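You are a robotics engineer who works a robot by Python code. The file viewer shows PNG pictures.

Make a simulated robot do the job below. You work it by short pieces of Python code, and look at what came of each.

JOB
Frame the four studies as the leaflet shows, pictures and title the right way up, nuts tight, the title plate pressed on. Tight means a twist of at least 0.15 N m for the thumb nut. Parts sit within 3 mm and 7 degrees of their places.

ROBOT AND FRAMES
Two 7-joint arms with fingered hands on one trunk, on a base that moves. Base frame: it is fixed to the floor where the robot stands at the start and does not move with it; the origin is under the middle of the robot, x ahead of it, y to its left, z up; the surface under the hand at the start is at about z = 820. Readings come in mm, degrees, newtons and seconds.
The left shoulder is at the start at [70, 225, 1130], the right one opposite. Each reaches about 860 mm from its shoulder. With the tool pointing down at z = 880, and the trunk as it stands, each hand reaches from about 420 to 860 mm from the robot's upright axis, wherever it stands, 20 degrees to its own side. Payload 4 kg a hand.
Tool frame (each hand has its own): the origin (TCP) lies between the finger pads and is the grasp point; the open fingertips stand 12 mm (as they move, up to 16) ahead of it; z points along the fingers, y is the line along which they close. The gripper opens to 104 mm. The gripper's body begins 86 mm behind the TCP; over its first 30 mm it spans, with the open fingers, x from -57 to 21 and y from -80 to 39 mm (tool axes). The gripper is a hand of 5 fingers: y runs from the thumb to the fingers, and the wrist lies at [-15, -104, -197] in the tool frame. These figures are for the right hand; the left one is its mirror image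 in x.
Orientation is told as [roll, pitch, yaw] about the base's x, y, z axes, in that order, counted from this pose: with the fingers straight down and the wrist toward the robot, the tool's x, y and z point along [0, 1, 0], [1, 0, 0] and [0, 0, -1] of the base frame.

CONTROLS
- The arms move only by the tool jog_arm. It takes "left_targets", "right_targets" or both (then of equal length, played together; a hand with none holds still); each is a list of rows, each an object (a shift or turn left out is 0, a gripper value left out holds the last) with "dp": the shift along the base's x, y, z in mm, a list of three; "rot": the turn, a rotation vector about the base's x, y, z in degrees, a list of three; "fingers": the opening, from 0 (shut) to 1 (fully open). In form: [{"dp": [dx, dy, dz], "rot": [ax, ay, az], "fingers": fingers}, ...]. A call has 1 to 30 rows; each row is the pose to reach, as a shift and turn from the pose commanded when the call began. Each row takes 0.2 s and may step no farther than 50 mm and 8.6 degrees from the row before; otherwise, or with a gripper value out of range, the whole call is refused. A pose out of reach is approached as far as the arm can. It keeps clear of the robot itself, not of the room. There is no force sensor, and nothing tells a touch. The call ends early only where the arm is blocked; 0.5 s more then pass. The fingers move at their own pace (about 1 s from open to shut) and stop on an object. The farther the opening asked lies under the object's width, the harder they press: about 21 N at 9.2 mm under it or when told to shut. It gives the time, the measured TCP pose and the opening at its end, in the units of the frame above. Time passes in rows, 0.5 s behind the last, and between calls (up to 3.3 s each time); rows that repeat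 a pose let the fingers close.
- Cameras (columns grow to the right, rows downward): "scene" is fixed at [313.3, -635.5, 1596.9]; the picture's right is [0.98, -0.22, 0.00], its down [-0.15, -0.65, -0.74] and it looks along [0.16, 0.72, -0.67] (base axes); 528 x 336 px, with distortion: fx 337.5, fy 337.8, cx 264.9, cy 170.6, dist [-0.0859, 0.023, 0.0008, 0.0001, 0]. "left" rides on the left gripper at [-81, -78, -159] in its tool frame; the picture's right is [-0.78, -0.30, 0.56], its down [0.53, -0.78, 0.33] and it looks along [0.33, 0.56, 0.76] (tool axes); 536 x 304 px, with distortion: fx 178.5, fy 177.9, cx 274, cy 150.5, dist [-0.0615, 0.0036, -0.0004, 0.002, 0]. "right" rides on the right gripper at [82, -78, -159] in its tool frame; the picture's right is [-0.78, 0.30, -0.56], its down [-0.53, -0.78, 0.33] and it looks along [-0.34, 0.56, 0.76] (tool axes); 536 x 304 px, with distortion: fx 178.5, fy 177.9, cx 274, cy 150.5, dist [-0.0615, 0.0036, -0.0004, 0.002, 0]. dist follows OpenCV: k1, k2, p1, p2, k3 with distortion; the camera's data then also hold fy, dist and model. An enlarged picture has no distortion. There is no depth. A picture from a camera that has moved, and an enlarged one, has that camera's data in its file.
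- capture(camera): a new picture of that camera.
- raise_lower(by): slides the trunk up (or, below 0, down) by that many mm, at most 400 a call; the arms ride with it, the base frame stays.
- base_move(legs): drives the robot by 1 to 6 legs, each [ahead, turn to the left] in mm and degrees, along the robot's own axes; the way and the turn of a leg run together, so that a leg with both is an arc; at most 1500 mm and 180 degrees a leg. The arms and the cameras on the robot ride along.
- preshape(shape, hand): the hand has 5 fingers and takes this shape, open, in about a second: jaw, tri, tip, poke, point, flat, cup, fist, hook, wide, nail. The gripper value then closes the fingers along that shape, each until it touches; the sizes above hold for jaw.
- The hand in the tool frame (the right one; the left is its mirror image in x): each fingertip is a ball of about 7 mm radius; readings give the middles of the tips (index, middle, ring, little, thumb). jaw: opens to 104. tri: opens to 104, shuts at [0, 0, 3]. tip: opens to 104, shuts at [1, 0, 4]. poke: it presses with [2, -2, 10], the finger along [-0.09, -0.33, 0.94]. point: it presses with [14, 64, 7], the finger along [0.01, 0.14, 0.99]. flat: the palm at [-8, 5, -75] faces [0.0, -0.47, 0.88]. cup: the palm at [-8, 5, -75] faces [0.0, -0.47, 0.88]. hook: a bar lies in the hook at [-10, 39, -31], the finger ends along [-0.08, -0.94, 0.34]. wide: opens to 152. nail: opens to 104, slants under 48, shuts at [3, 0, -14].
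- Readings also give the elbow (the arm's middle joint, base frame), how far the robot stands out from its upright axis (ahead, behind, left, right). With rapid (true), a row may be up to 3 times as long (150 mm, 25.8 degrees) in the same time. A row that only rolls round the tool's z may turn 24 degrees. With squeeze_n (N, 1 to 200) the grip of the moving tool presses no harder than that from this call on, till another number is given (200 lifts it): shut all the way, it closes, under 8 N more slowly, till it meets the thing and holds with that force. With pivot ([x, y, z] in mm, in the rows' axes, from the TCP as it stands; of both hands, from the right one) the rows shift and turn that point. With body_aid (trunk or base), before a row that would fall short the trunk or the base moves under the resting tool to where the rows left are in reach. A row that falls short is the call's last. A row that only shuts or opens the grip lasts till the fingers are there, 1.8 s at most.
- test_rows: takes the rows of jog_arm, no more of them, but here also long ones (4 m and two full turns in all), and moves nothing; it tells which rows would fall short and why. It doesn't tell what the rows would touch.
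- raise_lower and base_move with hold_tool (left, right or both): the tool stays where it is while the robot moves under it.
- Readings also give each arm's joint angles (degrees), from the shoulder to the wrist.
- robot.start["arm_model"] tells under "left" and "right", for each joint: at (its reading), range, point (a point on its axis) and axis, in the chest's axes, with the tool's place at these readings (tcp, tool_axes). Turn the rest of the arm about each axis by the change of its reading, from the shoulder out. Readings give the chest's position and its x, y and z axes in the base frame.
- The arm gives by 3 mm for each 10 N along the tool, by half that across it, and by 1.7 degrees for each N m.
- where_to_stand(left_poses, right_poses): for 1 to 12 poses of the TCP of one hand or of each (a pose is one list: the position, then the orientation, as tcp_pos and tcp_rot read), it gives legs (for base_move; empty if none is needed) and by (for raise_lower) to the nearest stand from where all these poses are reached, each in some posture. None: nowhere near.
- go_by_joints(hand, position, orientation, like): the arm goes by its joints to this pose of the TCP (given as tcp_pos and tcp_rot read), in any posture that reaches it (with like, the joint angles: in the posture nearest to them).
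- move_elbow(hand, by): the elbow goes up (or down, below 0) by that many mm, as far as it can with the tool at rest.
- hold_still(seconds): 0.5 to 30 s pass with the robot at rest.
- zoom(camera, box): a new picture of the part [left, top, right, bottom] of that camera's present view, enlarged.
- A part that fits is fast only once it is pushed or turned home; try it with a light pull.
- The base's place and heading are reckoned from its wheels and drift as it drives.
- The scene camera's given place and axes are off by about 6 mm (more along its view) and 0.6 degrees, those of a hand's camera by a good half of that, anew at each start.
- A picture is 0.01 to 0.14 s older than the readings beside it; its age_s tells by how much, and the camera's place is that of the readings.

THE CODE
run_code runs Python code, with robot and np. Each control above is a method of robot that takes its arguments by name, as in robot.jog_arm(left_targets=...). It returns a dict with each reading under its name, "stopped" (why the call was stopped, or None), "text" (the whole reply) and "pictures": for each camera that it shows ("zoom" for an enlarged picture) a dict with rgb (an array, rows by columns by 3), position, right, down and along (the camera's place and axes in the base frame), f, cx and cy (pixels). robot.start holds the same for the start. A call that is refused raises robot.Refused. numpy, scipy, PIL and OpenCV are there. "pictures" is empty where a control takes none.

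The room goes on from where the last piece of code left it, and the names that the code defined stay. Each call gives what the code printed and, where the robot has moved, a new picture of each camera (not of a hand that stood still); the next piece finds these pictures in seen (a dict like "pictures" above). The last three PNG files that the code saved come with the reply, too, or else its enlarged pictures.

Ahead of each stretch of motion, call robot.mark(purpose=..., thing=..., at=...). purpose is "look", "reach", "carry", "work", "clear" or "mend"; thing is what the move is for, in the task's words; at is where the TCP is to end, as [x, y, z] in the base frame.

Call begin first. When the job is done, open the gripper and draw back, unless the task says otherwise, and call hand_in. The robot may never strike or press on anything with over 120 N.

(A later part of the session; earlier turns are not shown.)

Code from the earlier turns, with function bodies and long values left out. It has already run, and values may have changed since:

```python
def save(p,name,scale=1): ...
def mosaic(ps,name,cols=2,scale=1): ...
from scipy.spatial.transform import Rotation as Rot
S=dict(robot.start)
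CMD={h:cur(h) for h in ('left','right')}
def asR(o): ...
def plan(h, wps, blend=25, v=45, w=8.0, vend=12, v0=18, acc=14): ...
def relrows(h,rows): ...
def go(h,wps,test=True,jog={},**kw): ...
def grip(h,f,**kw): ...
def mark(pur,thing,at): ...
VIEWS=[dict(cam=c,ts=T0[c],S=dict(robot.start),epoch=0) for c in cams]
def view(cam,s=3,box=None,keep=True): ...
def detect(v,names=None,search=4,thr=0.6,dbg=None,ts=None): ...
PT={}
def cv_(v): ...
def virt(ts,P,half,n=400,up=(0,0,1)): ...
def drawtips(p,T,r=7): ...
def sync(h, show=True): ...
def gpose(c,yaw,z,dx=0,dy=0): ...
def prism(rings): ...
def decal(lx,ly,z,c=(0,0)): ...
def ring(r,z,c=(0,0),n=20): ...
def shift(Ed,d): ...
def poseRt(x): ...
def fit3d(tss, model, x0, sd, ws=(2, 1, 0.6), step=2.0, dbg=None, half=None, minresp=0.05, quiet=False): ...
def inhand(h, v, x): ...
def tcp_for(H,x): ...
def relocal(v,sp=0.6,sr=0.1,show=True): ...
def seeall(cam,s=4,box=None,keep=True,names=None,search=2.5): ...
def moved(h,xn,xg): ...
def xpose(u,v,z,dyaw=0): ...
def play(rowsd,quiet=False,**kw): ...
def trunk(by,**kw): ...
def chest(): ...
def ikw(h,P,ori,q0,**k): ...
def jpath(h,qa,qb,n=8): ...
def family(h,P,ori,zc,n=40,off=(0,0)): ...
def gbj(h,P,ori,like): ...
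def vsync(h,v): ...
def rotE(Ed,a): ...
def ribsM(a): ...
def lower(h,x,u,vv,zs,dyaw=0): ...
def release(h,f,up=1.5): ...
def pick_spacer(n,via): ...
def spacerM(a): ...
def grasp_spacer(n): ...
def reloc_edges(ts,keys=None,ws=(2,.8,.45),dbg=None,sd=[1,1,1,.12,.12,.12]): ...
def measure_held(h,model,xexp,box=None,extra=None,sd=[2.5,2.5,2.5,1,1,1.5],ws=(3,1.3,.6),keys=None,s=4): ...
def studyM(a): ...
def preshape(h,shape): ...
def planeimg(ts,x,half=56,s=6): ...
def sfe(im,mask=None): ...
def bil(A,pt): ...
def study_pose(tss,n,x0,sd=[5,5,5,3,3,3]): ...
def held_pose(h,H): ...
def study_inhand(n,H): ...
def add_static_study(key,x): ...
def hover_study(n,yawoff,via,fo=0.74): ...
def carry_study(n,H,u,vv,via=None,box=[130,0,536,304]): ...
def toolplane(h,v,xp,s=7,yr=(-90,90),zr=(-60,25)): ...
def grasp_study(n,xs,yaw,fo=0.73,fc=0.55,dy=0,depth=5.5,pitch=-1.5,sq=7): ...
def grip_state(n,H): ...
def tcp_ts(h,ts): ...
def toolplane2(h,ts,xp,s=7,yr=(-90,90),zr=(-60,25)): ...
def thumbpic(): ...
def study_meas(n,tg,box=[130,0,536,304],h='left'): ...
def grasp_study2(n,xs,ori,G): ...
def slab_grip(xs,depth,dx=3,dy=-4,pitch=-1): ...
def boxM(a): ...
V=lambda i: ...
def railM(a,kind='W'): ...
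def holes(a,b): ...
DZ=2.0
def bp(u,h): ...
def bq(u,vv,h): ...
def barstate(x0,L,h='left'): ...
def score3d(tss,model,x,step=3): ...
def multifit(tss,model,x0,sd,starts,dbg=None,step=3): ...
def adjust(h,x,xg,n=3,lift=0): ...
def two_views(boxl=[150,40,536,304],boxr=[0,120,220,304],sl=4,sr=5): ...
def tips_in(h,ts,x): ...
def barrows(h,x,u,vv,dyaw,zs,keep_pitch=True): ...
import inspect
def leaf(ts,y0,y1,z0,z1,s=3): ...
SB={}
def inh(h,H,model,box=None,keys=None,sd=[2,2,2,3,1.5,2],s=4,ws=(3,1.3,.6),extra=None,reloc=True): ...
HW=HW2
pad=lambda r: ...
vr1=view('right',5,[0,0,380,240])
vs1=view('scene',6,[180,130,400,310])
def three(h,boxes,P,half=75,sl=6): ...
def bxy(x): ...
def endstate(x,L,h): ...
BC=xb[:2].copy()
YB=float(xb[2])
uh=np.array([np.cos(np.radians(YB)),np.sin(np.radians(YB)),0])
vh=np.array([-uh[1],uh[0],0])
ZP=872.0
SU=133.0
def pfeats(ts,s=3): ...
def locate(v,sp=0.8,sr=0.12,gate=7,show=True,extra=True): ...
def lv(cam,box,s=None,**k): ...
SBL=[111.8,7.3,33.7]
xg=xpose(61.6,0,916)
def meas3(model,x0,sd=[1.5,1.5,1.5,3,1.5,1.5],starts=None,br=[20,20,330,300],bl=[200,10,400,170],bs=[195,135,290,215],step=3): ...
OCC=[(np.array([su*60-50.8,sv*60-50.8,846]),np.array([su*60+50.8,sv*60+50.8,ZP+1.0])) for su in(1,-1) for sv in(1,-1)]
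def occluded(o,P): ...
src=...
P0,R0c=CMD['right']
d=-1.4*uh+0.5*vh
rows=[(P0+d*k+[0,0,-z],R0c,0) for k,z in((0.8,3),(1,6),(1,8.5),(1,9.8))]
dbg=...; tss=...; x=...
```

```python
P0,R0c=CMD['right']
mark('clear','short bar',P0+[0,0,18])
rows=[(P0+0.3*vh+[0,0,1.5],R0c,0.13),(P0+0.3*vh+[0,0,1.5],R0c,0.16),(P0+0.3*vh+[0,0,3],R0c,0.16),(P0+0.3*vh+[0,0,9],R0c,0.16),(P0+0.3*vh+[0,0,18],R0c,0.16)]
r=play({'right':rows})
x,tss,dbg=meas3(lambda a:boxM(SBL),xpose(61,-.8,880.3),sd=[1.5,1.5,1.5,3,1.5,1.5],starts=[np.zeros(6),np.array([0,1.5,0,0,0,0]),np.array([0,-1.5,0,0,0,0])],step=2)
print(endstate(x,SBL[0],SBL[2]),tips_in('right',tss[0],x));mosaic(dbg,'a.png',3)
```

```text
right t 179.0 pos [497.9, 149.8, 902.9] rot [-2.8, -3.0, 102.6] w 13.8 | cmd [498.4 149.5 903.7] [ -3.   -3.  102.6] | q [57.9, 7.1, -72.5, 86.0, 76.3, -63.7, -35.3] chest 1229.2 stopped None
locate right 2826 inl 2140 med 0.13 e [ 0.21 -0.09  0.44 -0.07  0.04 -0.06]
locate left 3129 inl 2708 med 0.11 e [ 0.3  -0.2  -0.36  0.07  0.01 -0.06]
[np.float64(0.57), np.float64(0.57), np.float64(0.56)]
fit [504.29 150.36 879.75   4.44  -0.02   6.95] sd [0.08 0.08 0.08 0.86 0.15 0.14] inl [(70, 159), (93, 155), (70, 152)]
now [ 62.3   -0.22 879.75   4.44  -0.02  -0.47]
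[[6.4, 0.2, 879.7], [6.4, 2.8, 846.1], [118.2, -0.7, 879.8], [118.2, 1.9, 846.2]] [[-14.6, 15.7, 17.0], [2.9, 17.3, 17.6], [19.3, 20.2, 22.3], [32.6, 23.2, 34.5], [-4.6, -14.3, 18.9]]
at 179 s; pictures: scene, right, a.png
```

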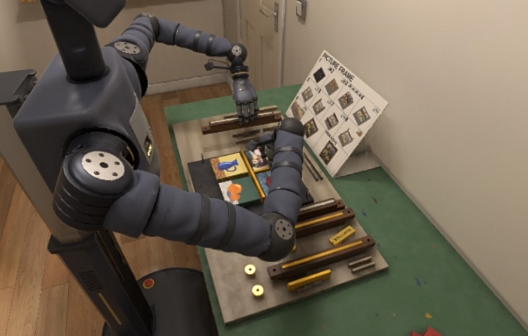

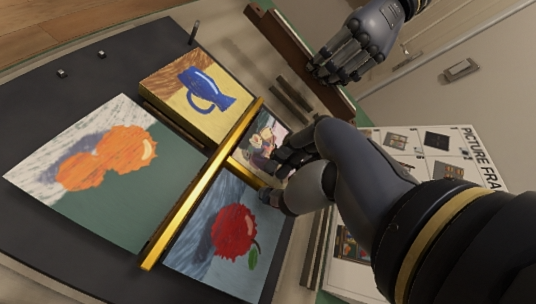

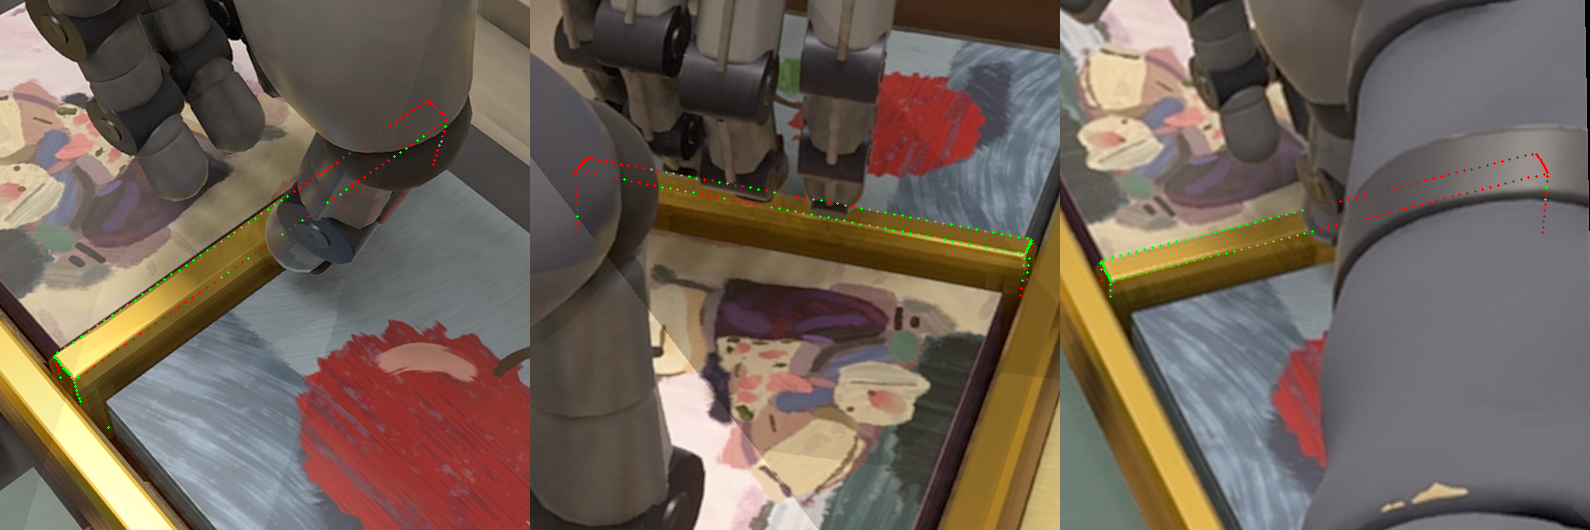

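```python
dbg=[];xA=fit3d([cv_(vr1),cv_(vs1),cv_(VIEWS[8])],boxM,[*SB['A'][:2],870.4,0,0,YB,*SBL],[2,2,.5,1,0,1,1,0.2,0.5],ws=(2,1,.5),dbg=dbg);print(bxy(xA).round(2))
GA=gpose(xA,YB+90,870.4-5.3+DZ+3.7,-1.5)-0.5*vh
P0=CMD['right'][0].copy()
mark('reach','short bar',GA+[0,0,26])
r=go('right',[(P0+[0,0,16],None,0.16),(GA+[0,0,46],YB+90,0.16),(GA+[0,0,26],YB+90,0.16)],blend=15,v0=12,vend=8)
v=view('right',5,[0,0,380,240],keep=False);print(detect(v,None,3));relocal(v);ts=cv_(v)
xA2=fit3d([ts],lambda a:boxM(SBL),xA[:6],[1.5,1.5,0.3,1,0.3,.7],ws=(2,1,.6),dbg=dbg)
print(tips_in('right',ts,xA2),tips_in('right',ts,xA))
tS=lv('scene',[195,135,310,215]);tL=lv('left',[200,10,400,170],6)
xs1=fit3d([tS,tL],boxM,[*xpose(62.3,-.2,880),*SBL],[1.5,1.5,1,1.5,.5,1.5,1.5,0,0],ws=(2,1,.5),dbg=dbg);print(bxy(xs1).round(2),endstate(xs1,xs1[6],33.7))
mosaic(dbg,'a.png',3)
```

```text
fit [ 511.11 -246.93  869.89   -0.84    0.      7.44  111.54    7.04   33.97] sd [0.09 0.06 0.14 0.2  0.07 0.17 0.08 0.25] inl [(174, 224), (8, 252), (184, 224)]
[  17.81 -395.07  869.89   -0.84    0.      0.02]
right t 181.9 pos [509.5, -246.5, 896.8] rot [-0.2, -0.1, 97.4] w 13.8 | cmd [ 509.7 -247.6  896.8] [ 0.   0.  97.4] | q [46.9, 60.2, -56.9, 99.1, 104.0, -72.5, -70.3] chest 1228.3 stopped None
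{'studTR': ([-0.7, -1.0], np.float64(0.99), np.float64(0.84)), 'studBR': ([-0.5, -0.8], np.float64(0.959), np.float64(0.78)), 'holeW2b': ([-0.4, -0.6], np.float64(1.005), np.float64(1.0)), 'holeG1b': ([-0.3, -0.4], np.float64(1.029), np.float64(0.94)), 'holeG2b': ([-0.2, -0.5], np.float64(1.048), np.float64(0.97))}
relocal right 5 pts e [ 0.08 -0.22  0.28 -0.02  0.06  0.04] res med 0.09 max 0.13
fit [ 511.11 -246.89  869.85   -0.94    0.      7.44] sd [0.1  0.16 0.3  0.25 0.24 0.16] inl [(130, 252)]
[[-8.8, 13.9, 20.9], [8.8, 13.7, 20.9], [25.6, 14.8, 24.9], [39.6, 15.9, 36.6], [-1.8, -17.0, 21.2]] [[-8.8, 14.0, 20.9], [8.8, 13.8, 20.8], [25.6, 14.9, 24.9], [39.6, 16.0, 36.5], [-1.8, -16.9, 21.2]]
locate left 3498 inl 3025 med 0.11 e [ 0.29 -0.2  -0.38  0.06  0.01 -0.07]
fit [504.05 150.72 879.77   2.41   0.05   7.68 111.52   7.3   33.7 ] sd [0.13 0.08 0.06 0.79 0.11 0.14 0.27] inl [(135, 152), (102, 149)]
[ 62.11   0.17 879.77   2.41   0.05   0.27] [[6.4, -0.1, 879.8], [6.3, 1.3, 846.1], [117.9, 0.4, 879.7], [117.8, 1.8, 846.0]]
at 182 s; pictures: scene, right, a.png
```

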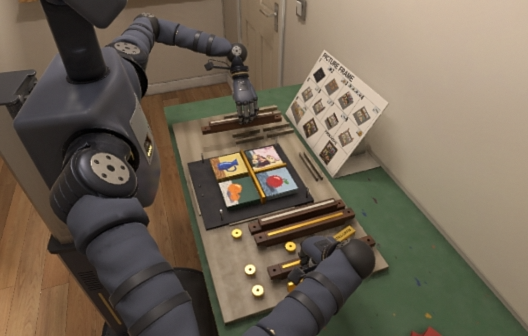

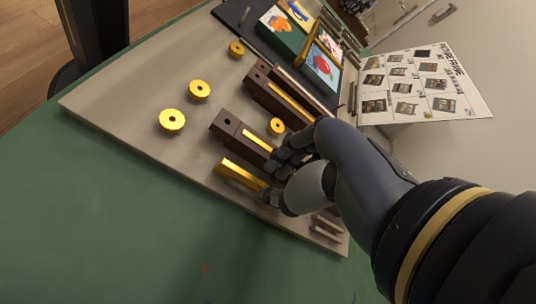

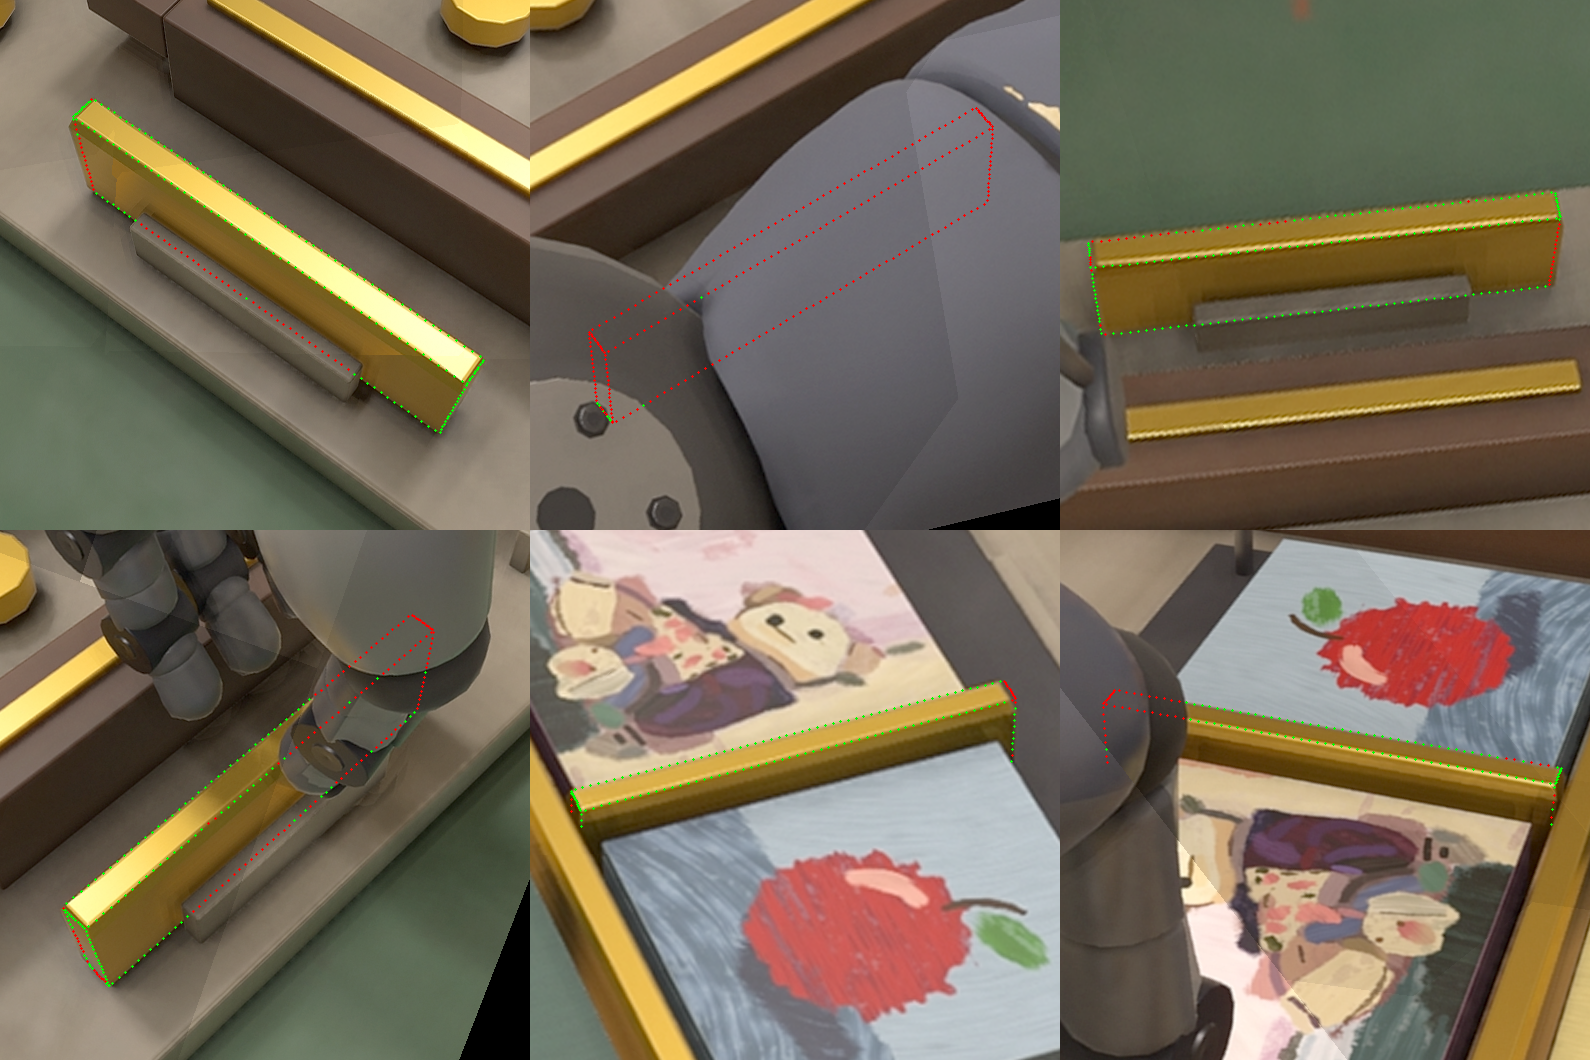

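```python
OCC.append((np.array([6.2,-3.5,846.]),np.array([118,3.8,880.])))
G=CMD['right'][0]+1.0*vh+[0,0,-26.8]
mark('reach','short bar',G)
r=go('right',[(G,None,0.16)],v0=10,vend=5)
r=grip('right',0,squeeze_n=15)
print(S['right_fingertips'])
v=view('right',5,[0,0,380,240],keep=False);detect(v,None,2);relocal(v);ts=cv_(v);dbg=[]
xB=fit3d([ts],lambda a:boxM(SBL),xA2,[1.5,1.5,0.3,3,0.5,1.5],ws=(2,1,.6),dbg=dbg)
print(tips_in('right',ts,xB));pT,RT=tcp_ts('right',ts)
dbg.append(drawtips(virt(ts,[*xB[:2],870],45,530),np.array(S['right_fingertips'])@RT.T+pT-[0,0,DZ]))
mosaic(dbg,'a.png',2)
```

```text
right t 182.7 pos [510.2, -245.3, 874.4] rot [-0.6, -0.5, 97.2] w 14.3 | cmd [ 509.6 -246.6  870. ] [ 0.   0.  97.4] | q [46.0, 59.5, -59.2, 97.3, 103.8, -69.6, -72.8] chest 1227.1 stopped None
right t 183.6 pos [509.3, -245.8, 869.3] rot [-0.3, 0.0, 97.3] w 4.5 | cmd [ 509.6 -246.6  870. ] [ 0.   0.  97.4] | q [45.9, 59.4, -59.4, 97.1, 103.3, -69.7, -72.8] chest 1226.6 stopped None
[[6.1, 9.5, 3.9], [-10.9, 9.6, 4.7], [-28.0, 8.7, 1.4], [-42.5, 7.0, -11.7], [0.0, -10.8, 2.9]]
relocal right 4 pts e [-0.48  0.31 -0.84  0.02  0.01  0.05] res med 0.13 max 0.60
fit [ 511.01 -246.79  869.82   -1.37    0.03    5.94] sd [0.09 0.19 0.3  0.25 0.3  0.2 ] inl [(110, 252)]
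[[-8.5, 8.9, -6.1], [8.5, 9.4, -6.8], [25.6, 8.9, -3.4], [40.1, 7.2, 9.7], [-1.9, -11.3, -5.6]]
at 184 s; pictures: scene, right, a.png
```

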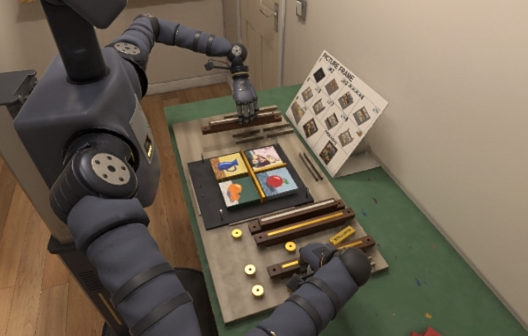

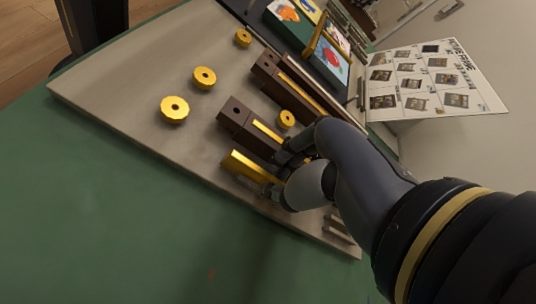

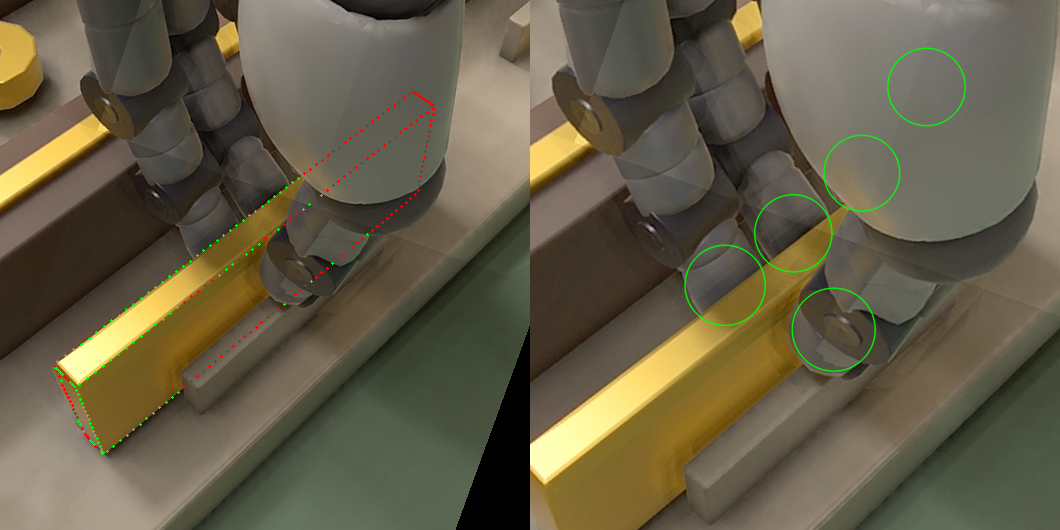

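```python
pT,RT=tcp_ts('right',ts);Ro,to=poseRt(xB);HB=(RT.T@(to-pT),RT.T@Ro)
P0=CMD['right'][0].copy();Ph,Rh=moved('right',xB,xpose(-61.8,0,919))
Rh=asR(102.0)
mark('carry','short bar',Ph)
r=go('right',[(P0+[0,0,22],None,0,14),(P0+[0,0,68],None,0),(Ph+[0,0,20],Rh,0),(Ph,Rh,0)],blend=20,v0=6,acc=12,vend=8)
if r:
    tR=lv('right',[100,0,400,304]);tL=lv('left',[200,10,400,170],6);tS=lv('scene',[185,135,290,215])
    pT,RT=tcp_ts('right',tR);x0=np.r_[pT+RT@HB[0],Rot.from_matrix(RT@HB[1]).as_euler('xyz',degrees=True)]
    dbg=[];x=multifit([tR,tL,tS],lambda a:boxM(SBL),x0,[2,2,2,5,2,2],[np.array([0,0,0,r_,0,y_]) for r_ in(-4,0,4) for y_ in(-3.5,-1.5)],dbg=dbg,step=2)
    print('exp',bxy(x0).round(2));print('now',bxy(x).round(2),endstate(x,SBL[0],SBL[2]),tips_in('right',tR,x));mosaic(dbg,'a.png',3)
```

```text
right t 186.9 pos [379.4, 134.3, 919.2] rot [0.3, 0.0, 102.0] w 4.1 | cmd [379.8 134.7 919.2] [  0.   0. 102.] | q [55.3, 10.5, -77.0, 109.5, 66.3, -69.1, -11.7] chest 1227.1 stopped None
locate right 1683 inl 1256 med 0.16 e [-0.58  0.24  0.49 -0.01  0.11 -0.07]
locate left 2291 inl 2153 med 0.11 e [ 0.38 -0.47 -0.49  0.02 -0.   -0.06]
[np.float64(0.7), np.float64(0.69), np.float64(0.68), np.float64(0.68), np.float64(0.68), np.float64(0.65)]
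fit [379.64 135.3  920.43  -2.41  -0.1    4.52] sd [0.07 0.06 0.05 0.21 0.08 0.08] inl [(96, 224), (148, 224), (111, 224)]
exp [-62.6    0.61 919.42  -1.35   0.44   3.3 ]
now [-63.25   0.93 920.43  -2.41  -0.1   -2.89] [[-119.1, 3.8, 920.3], [-119.1, 2.3, 886.7], [-7.4, -1.9, 920.5], [-7.4, -3.3, 886.9]] [[-7.0, 9.5, -6.8], [8.3, 9.5, -6.4], [25.1, 9.7, -3.3], [40.4, 9.9, 9.2], [0.2, -10.2, -6.3]]
at 187 s; pictures: scene, right, a.png
```

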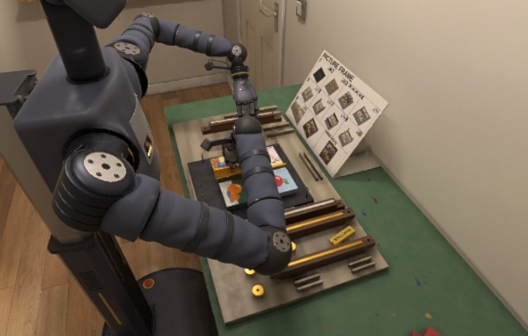

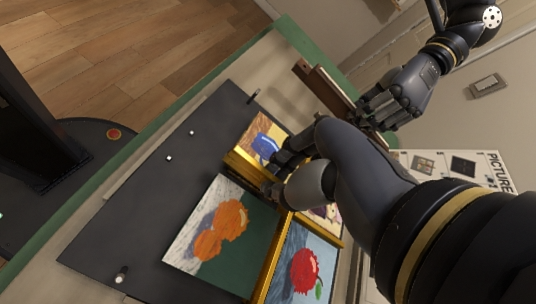

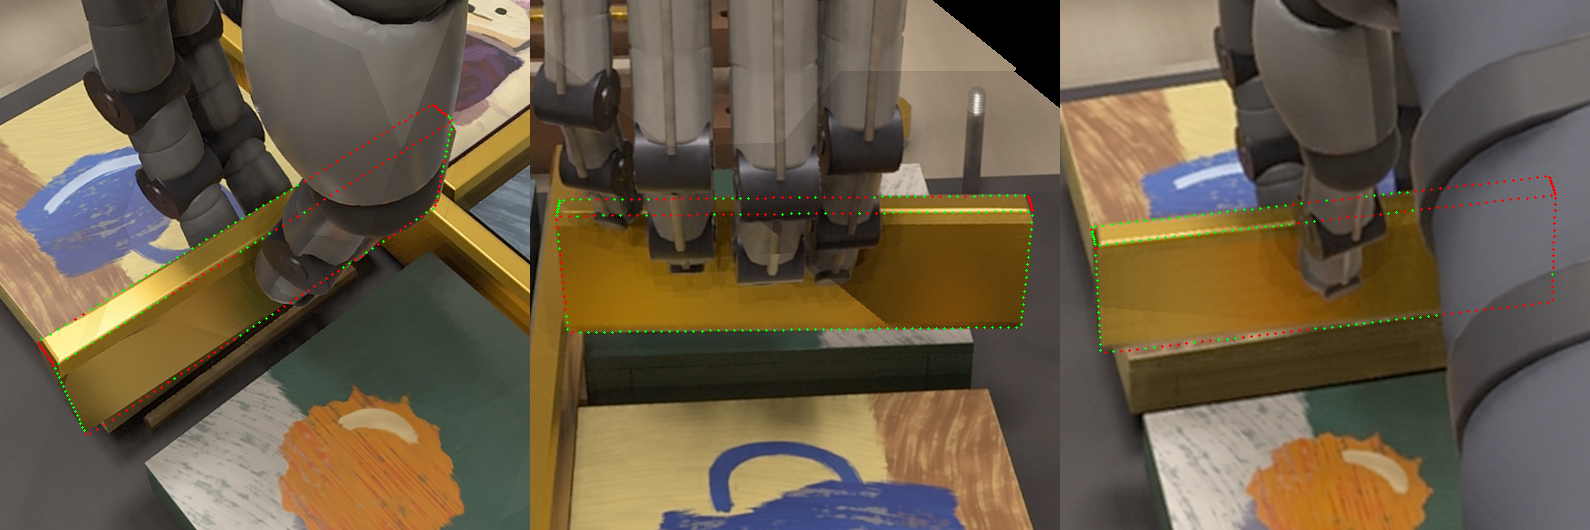

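```python
rows=adjust('right',x,xpose(-61.7,0,917),n=2)
rows+=[(*moved('right',x,xpose(-61.7,0,z)),0) for z in (909,899,892,889.5)]
mark('carry','short bar',rows[-1][0])
r=play({'right':rows})
x,tss,dbg=meas3(lambda a:boxM(SBL),xpose(-61.7,0,890),sd=[1.5,1.5,1.5,1.5,1.5,1.5],starts=[np.zeros(6),np.array([0,1.5,0,0,0,0]),np.array([0,-1.5,0,0,0,0])],step=2,br=[100,0,400,304],bs=[185,135,290,215])
print(endstate(x,SBL[0],SBL[2]),tips_in('right',tss[0],x));mosaic(dbg,'a.png',3)
```

```text
right t 188.4 pos [383.3, 135.7, 888.1] rot [-0.2, -2.2, 104.8] w 4.3 | cmd [381.4 134.  888.2] [ -0.2  -2.4 104.9] | q [52.1, 11.9, -78.4, 106.2, 67.0, -64.3, -19.8] chest 1227.1 stopped None
locate right 1349 inl 1053 med 0.14 e [-0.24  0.18  2.22 -0.02  0.1  -0.09]
locate left 2344 inl 2169 med 0.11 e [ 0.36 -0.27 -0.37  0.06  0.   -0.07]
[np.float64(0.64), np.float64(0.64), np.float64(0.64)]
fit [383.3  135.75 888.76  -0.2   -0.44   7.33] sd [0.07 0.06 0.06 0.51 0.09 0.09] inl [(81, 168), (95, 155), (101, 168)]
now [-59.56   0.9  888.76  -0.2   -0.44  -0.08]
[[-115.5, 1.0, 888.3], [-115.2, 0.9, 854.6], [-3.7, 0.8, 889.2], [-3.4, 0.7, 855.5]] [[-7.1, 9.6, -7.0], [8.2, 9.6, -6.6], [25.0, 9.7, -3.6], [40.3, 9.9, 8.8], [0.1, -10.2, -6.5]]
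at 188 s; pictures: scene, right, a.png
```

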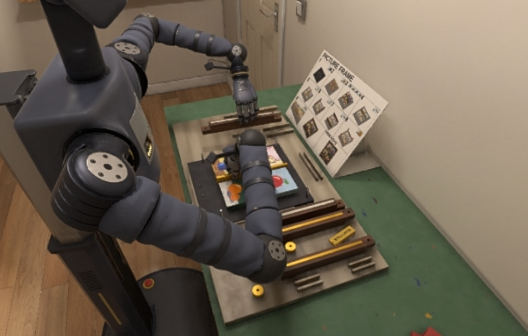

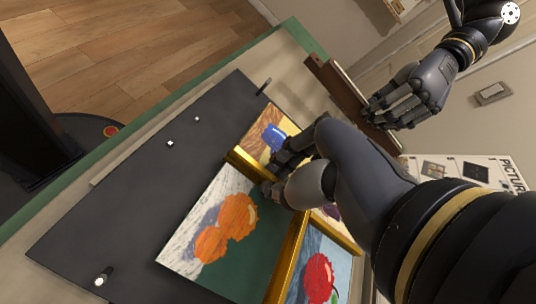

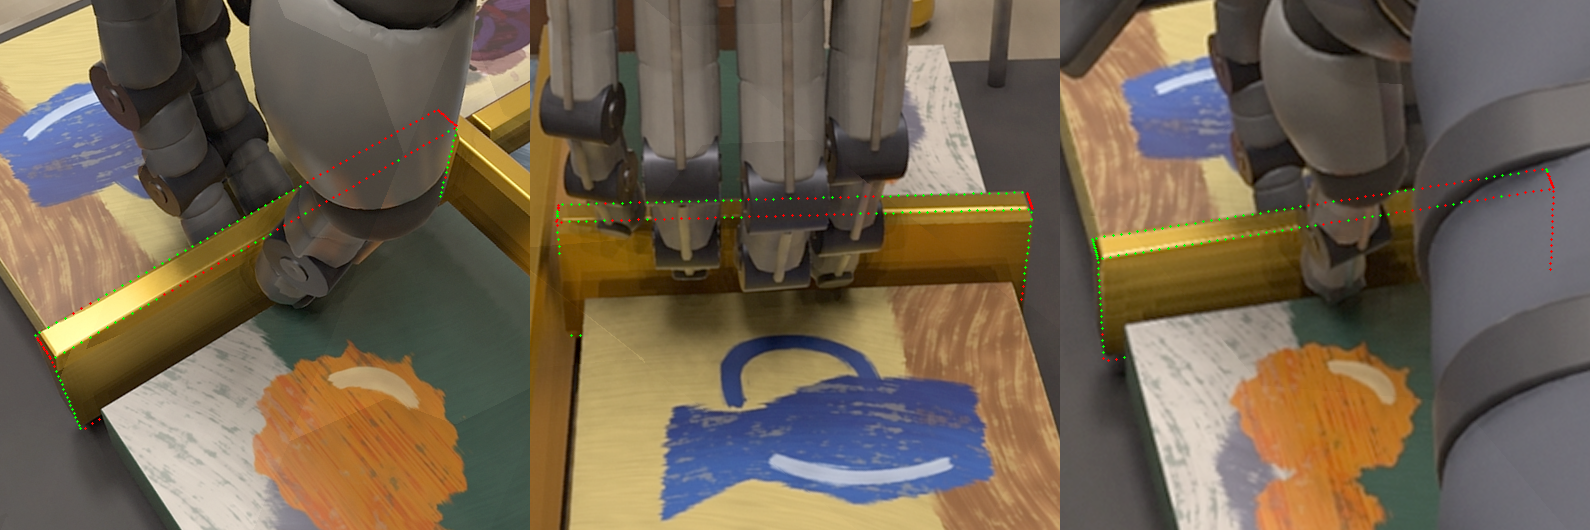

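```python
P0,R0c=CMD['right'];d=-2.0*uh-1.0*vh
rows=[(P0+d*k+[0,0,-z],R0c,0) for k,z in((0.7,0),(1,1),(1,2.2))]
mark('carry','short bar',rows[-1][0])
r=play({'right':rows})
x,tss,dbg=meas3(lambda a:boxM(SBL),xpose(-61.3,0,887),sd=[1.5,1.5,1.5,1.5,1.5,1.5],starts=[np.zeros(6),np.array([0,1.,0,0,0,0])],step=2,br=[100,0,400,304],bs=[185,135,290,215])
print(endstate(x,SBL[0],SBL[2]),tips_in('right',tss[0],x));mosaic(dbg,'a.png',3)
```

```text
right t 189.2 pos [380.5, 132.9, 887.0] rot [-0.3, -2.2, 104.8] w 4.3 | cmd [379.6 132.8 886. ] [ -0.2  -2.4 104.9] | q [51.8, 12.3, -78.5, 106.9, 66.6, -64.2, -19.5] chest 1227.1 stopped None
locate right 1350 inl 1045 med 0.14 e [ 0.57  0.23  1.88  0.04  0.13 -0.06]
locate left 2311 inl 2131 med 0.11 e [ 0.43 -0.37 -0.35  0.04 -0.01 -0.07]
[np.float64(0.66), np.float64(0.63)]
fit [381.25 133.84 887.96   0.96  -0.51   7.22] sd [0.07 0.06 0.06 0.45 0.09 0.09] inl [(81, 167), (109, 169), (100, 169)]
now [-61.84  -0.73 887.96   0.96  -0.51  -0.19]
[[-117.7, -0.5, 887.5], [-117.4, 0.0, 853.8], [-5.9, -0.9, 888.5], [-5.6, -0.3, 854.8]] [[-7.2, 9.5, -7.2], [8.1, 9.5, -6.8], [24.9, 9.8, -3.8], [40.2, 10.2, 8.6], [-0.0, -10.2, -6.3]]
at 189 s; pictures: scene, a.png
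```

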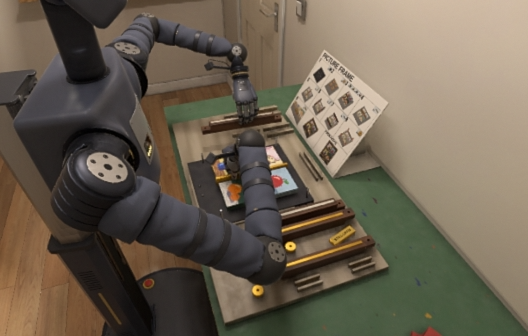

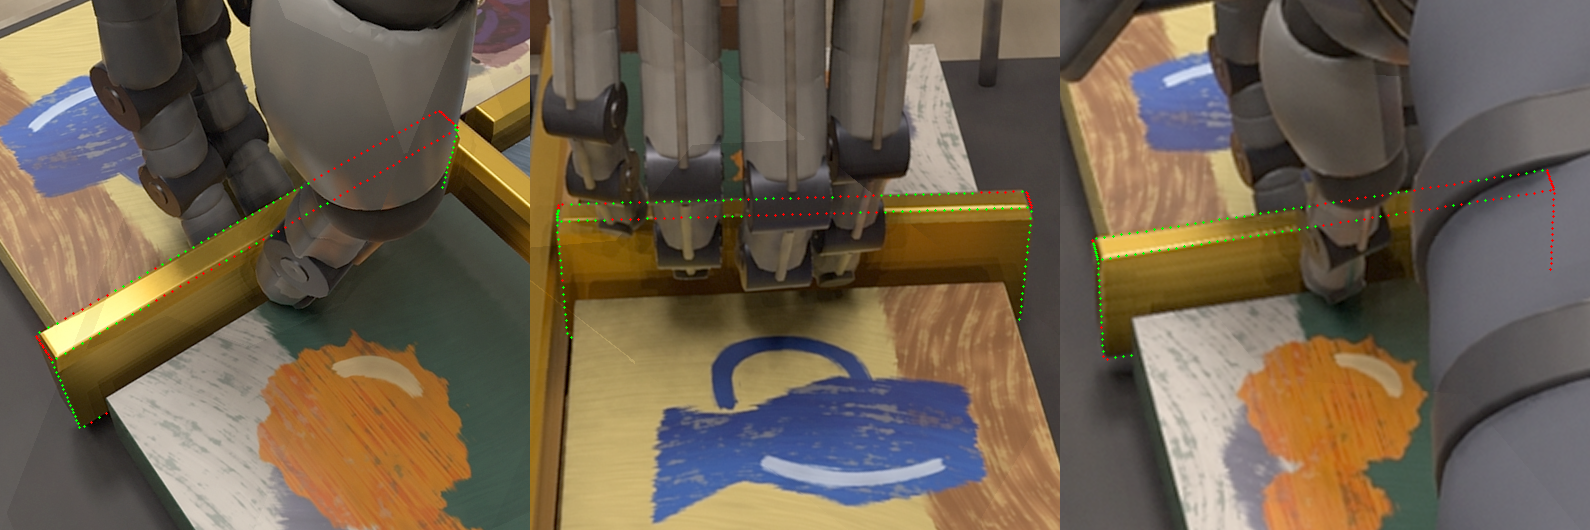

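```python
P0,R0c=CMD['right']
mark('clear','short bar',P0+[0,0,20])
rows=[(P0+0.3*vh+[0,0,-0.5],R0c,0.0),(P0+0.3*vh+[0,0,-0.5],R0c,0.13),(P0+0.3*vh+[0,0,0.5],R0c,0.15),(P0+0.3*vh+[0,0,3],R0c,0.16),(P0+0.3*vh+[0,0,10],R0c,0.16),(P0+0.3*vh+[0,0,20],R0c,0.16)]
r=play({'right':rows})
x,tss,dbg=meas3(lambda a:boxM(SBL),xpose(-61.3,0,880),sd=[1.5,1.5,1.5,3,1.5,1.5],starts=[np.zeros(6),np.array([0,1.5,0,0,0,0]),np.array([0,-1.5,0,0,0,0]),np.array([0,0,5.,0,0,0])],step=2,br=[100,0,400,304],bs=[185,135,290,215])
print(endstate(x,SBL[0],SBL[2]),tips_in('right',tss[0],x));mosaic(dbg,'a.png',3)
```

```text
right t 191.3 pos [380.8, 132.6, 904.2] rot [-0.2, -2.2, 104.8] w 14.6 | cmd [379.5 133.1 906. ] [ -0.2  -2.4 104.9] | q [53.3, 12.1, -77.3, 108.3, 67.8, -66.0, -18.0] chest 1227.1 stopped None
locate right 1533 inl 1074 med 0.17 e [-0.38 -1.41  0.56 -0.13  0.03 -0.03]
locate left 2394 inl 2145 med 0.12 e [ 0.48 -0.68 -0.46 -0.01 -0.02 -0.04]
[np.float64(0.63), np.float64(0.63), np.float64(0.62), np.float64(0.51)]
fit [381.69 134.95 879.98   6.03   0.     7.15] sd [0.06 0.06 0.05 0.64 0.09 0.11] inl [(64, 167), (136, 165), (89, 165)]
now [-61.26   0.32 879.98   6.03   0.    -0.26]
[[-117.2, 0.6, 880.0], [-117.1, 4.1, 846.5], [-5.4, 0.1, 880.0], [-5.3, 3.6, 846.5]] [[-10.4, 13.4, 17.9], [7.0, 17.0, 17.4], [23.7, 19.7, 21.0], [38.6, 25.0, 33.1], [0.7, -15.7, 19.9]]
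at 191 s; pictures: scene, right, a.png
```

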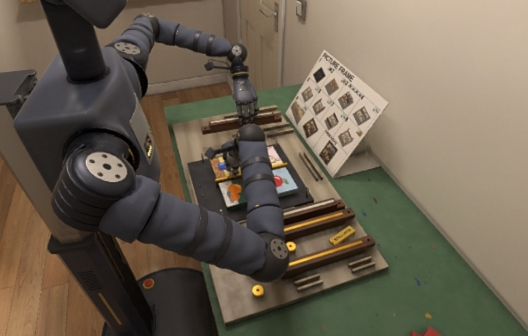

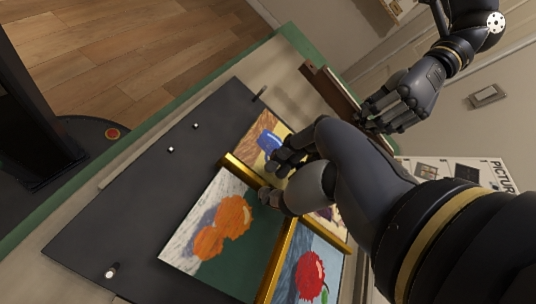

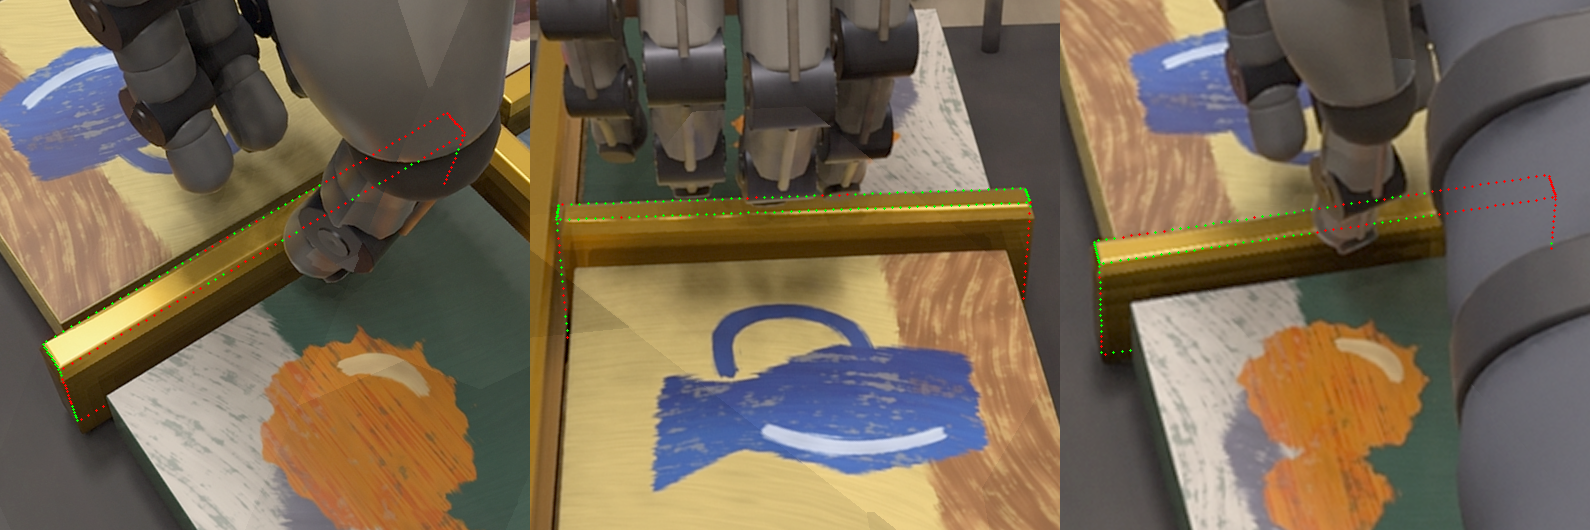

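```python
OCC.append((np.array([-117.2,-3.5,846.]),np.array([-5.4,3.8,880.])))
RD=[293.5,27.5,34.0,29,223.2,7.7,2.7]
def railM2(kind):
    L,w,h,lap,sl,sw,sh=RD
    Ed=prism([(L-2*lap,w,-h),(L-2*lap,w,0)])+prism([(sl,sw,0),(sl,sw,sh)])
    z0,z1=(-h,-h/2) if kind=='W' else (-h/2,0)
    for s_ in(1,-1):
        Ed+=shift(prism([(lap,w,z0),(lap,w,z1)]),np.array([s_*(L-lap)/2,0,0]))
        for k in range(2): Ed+=ring(3.72,z1,(s_*133.0,0),20)
    return Ed
RW=railM2('W');RG=railM2('G')
def holes2(x,kind):
    R,t=poseRt(x);z=-34 if kind=='W' else -17
    return [bxy([*(R@[s_*133,0,z]+t),0,0,0])[:3].round(2).tolist() for s_ in(-1,1)]
tL=lv('left',[180,10,440,260],5);tR=lv('right',[150,0,420,304]);tS=lv('scene',[185,95,300,150])
pT,RT=tcp_ts('left',tL);x0=np.r_[pT+RT@HW[0],Rot.from_matrix(RT@HW[1]).as_euler('xyz',degrees=True)]
dbg=[];xW=multifit([tL,tR,tS],lambda a:RW,x0,[2,2,2,4,2,2],[np.zeros(6),np.array([0,0,-2,0,0,0.]),np.array([0,0,0,3,0,0.])],dbg=dbg)
print(bxy(x0).round(2),bxy(xW).round(2),holes2(xW,'W'),tips_in('left',tL,xW),S['left_fingertips'])
mosaic(dbg,'a.png',3)
```

```text
locate left 2240 inl 2024 med 0.12 e [ 0.44 -0.96 -0.45 -0.05 -0.02  0.01]
locate right 1581 inl 1079 med 0.20 e [-0.27 -1.34  0.53 -0.11  0.01 -0.03]
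[np.float64(0.56), np.float64(0.56), np.float64(0.55)]
fit [448.96 368.74 933.77  -0.38   0.58   6.44] sd [0.05 0.03 0.04 0.09 0.03 0.02] inl [(393, 748), (284, 764), (233, 733)]
[ 35.04 222.89 933.47   0.48  -0.1    0.21] [ 35.6  223.48 933.77  -0.38   0.58  -0.98] [[-97.72, 225.53, 901.12], [168.23, 221.0, 898.41]] [[-9.1, -18.6, -5.9], [8.2, -19.6, -6.0], [25.2, -19.7, -3.0], [39.5, -16.8, 10.4], [-1.3, 18.5, -4.9]] [[-5.8, 17.9, 3.6], [11.5, 18.0, 3.8], [28.5, 17.2, 0.9], [42.7, 13.6, -12.4], [0.1, -19.6, 2.7]]
at 191 s; pictures: a.png
```

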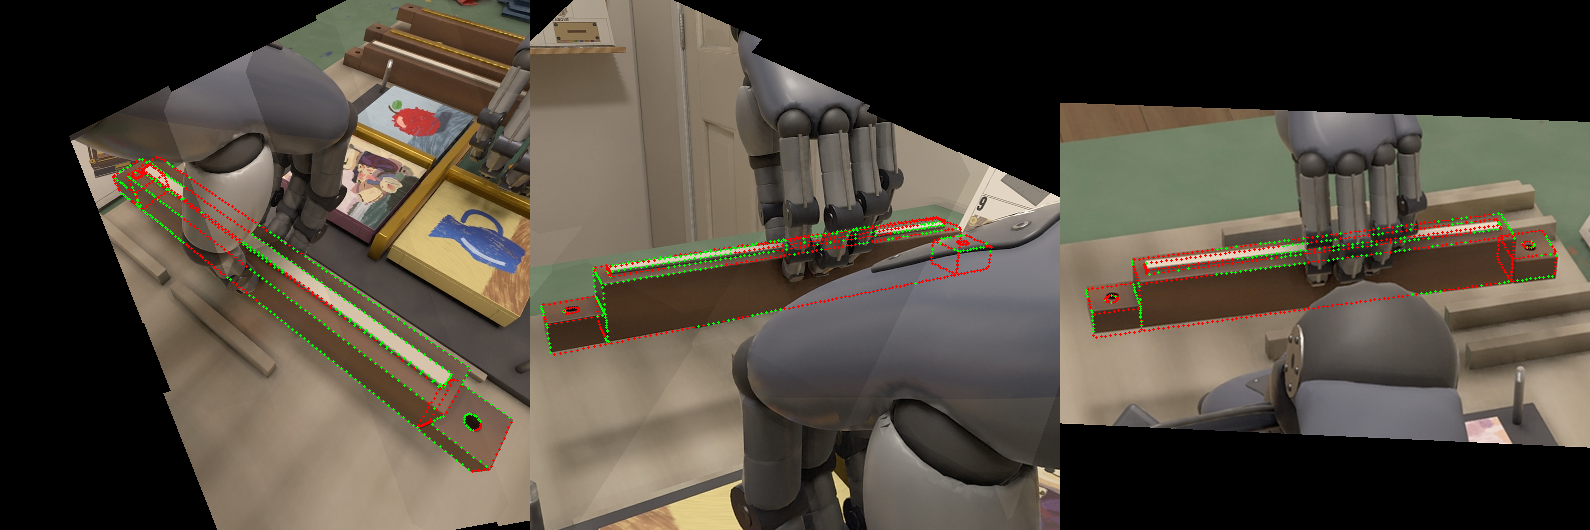

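```python
xw2r=np.array([*(PT['holeW2a.0']+PT['holeW2b.0'])[:2]/2,870.4,0,0,np.degrees(np.arctan2(*(PT['holeW2a.0']-PT['holeW2b.0'])[1::-1]))]);print(xw2r.round(2),bxy(xw2r).round(2))
GW=gpose(xw2r,YB+90,870.4-5.8+DZ+3.7,-1.5)+0.7*vh
P0=CMD['right'][0].copy()
rr=plan('right',[(P0+[0,0,10],None,0.16),(GW+[0,0,48],YB+90,0.34),(GW+[0,0,26],YB+90,0.34)],blend=15,v0=12,vend=8)
Pl,Rl_=moved('left',xW,xpose(0,SU,926.5))
rl=plan('left',[(Pl+[0,0,6]+8*vh,Rl_,0),(Pl,Rl_,0)],blend=5,v0=6,acc=5,vend=4,v=20)
print(len(rl),len(rr))
n=max(len(rl),len(rr));pad=lambda r:list(r)+[r[-1]]*(n-len(r))
t=robot.test_rows(left_targets=relrows('left',pad(rl)),right_targets=relrows('right',pad(rr)))['text'];print(t[:200])
if 'short' not in t:
    mark('carry','side rail',Pl)
    r=play({'left':rl,'right':rr})
for c in ('right','left','scene'): save(robot.capture(camera=c)['pictures'][c],c+'.png',2)
```

```text
[544.03 -38.35 870.4    0.     0.     7.37] [  77.37 -192.48  870.4     0.      0.     -0.04]
8 8
every row is in reach
left fingertips at the last pose, as now bent (base frame): [[418.0, 257.0, 923.0], [435.0, 258.0, 924.0], [452.0, 260.0, 927.0], [467.0, 264.0, 940.0], [421.0, 294.0, 925.0]]
ri
left t 193.4 pos [423.5, 276.3, 927.9] rot [0.2, 0.1, -85.9] w 20.7 | cmd [422.4 274.9 927.1] [  0.1   0.4 -85.9] | q [65.2, 83.6, -83.6, 120.8, 111.1, -53.7, -62.3] chest 1227.1 stopped None
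right t 193.4 pos [543.8, -38.3, 897.5] rot [-0.2, 0.2, 97.7] w 32.2 | cmd [542.5 -37.9 896.3] [ 0.   0.  97.4] | q [56.5, 31.6, -66.6, 93.7, 88.0, -68.6, -46.5] chest 1227.1 stopped None
at 193 s; pictures: scene, right, left, right.png, left.png, scene.png
```

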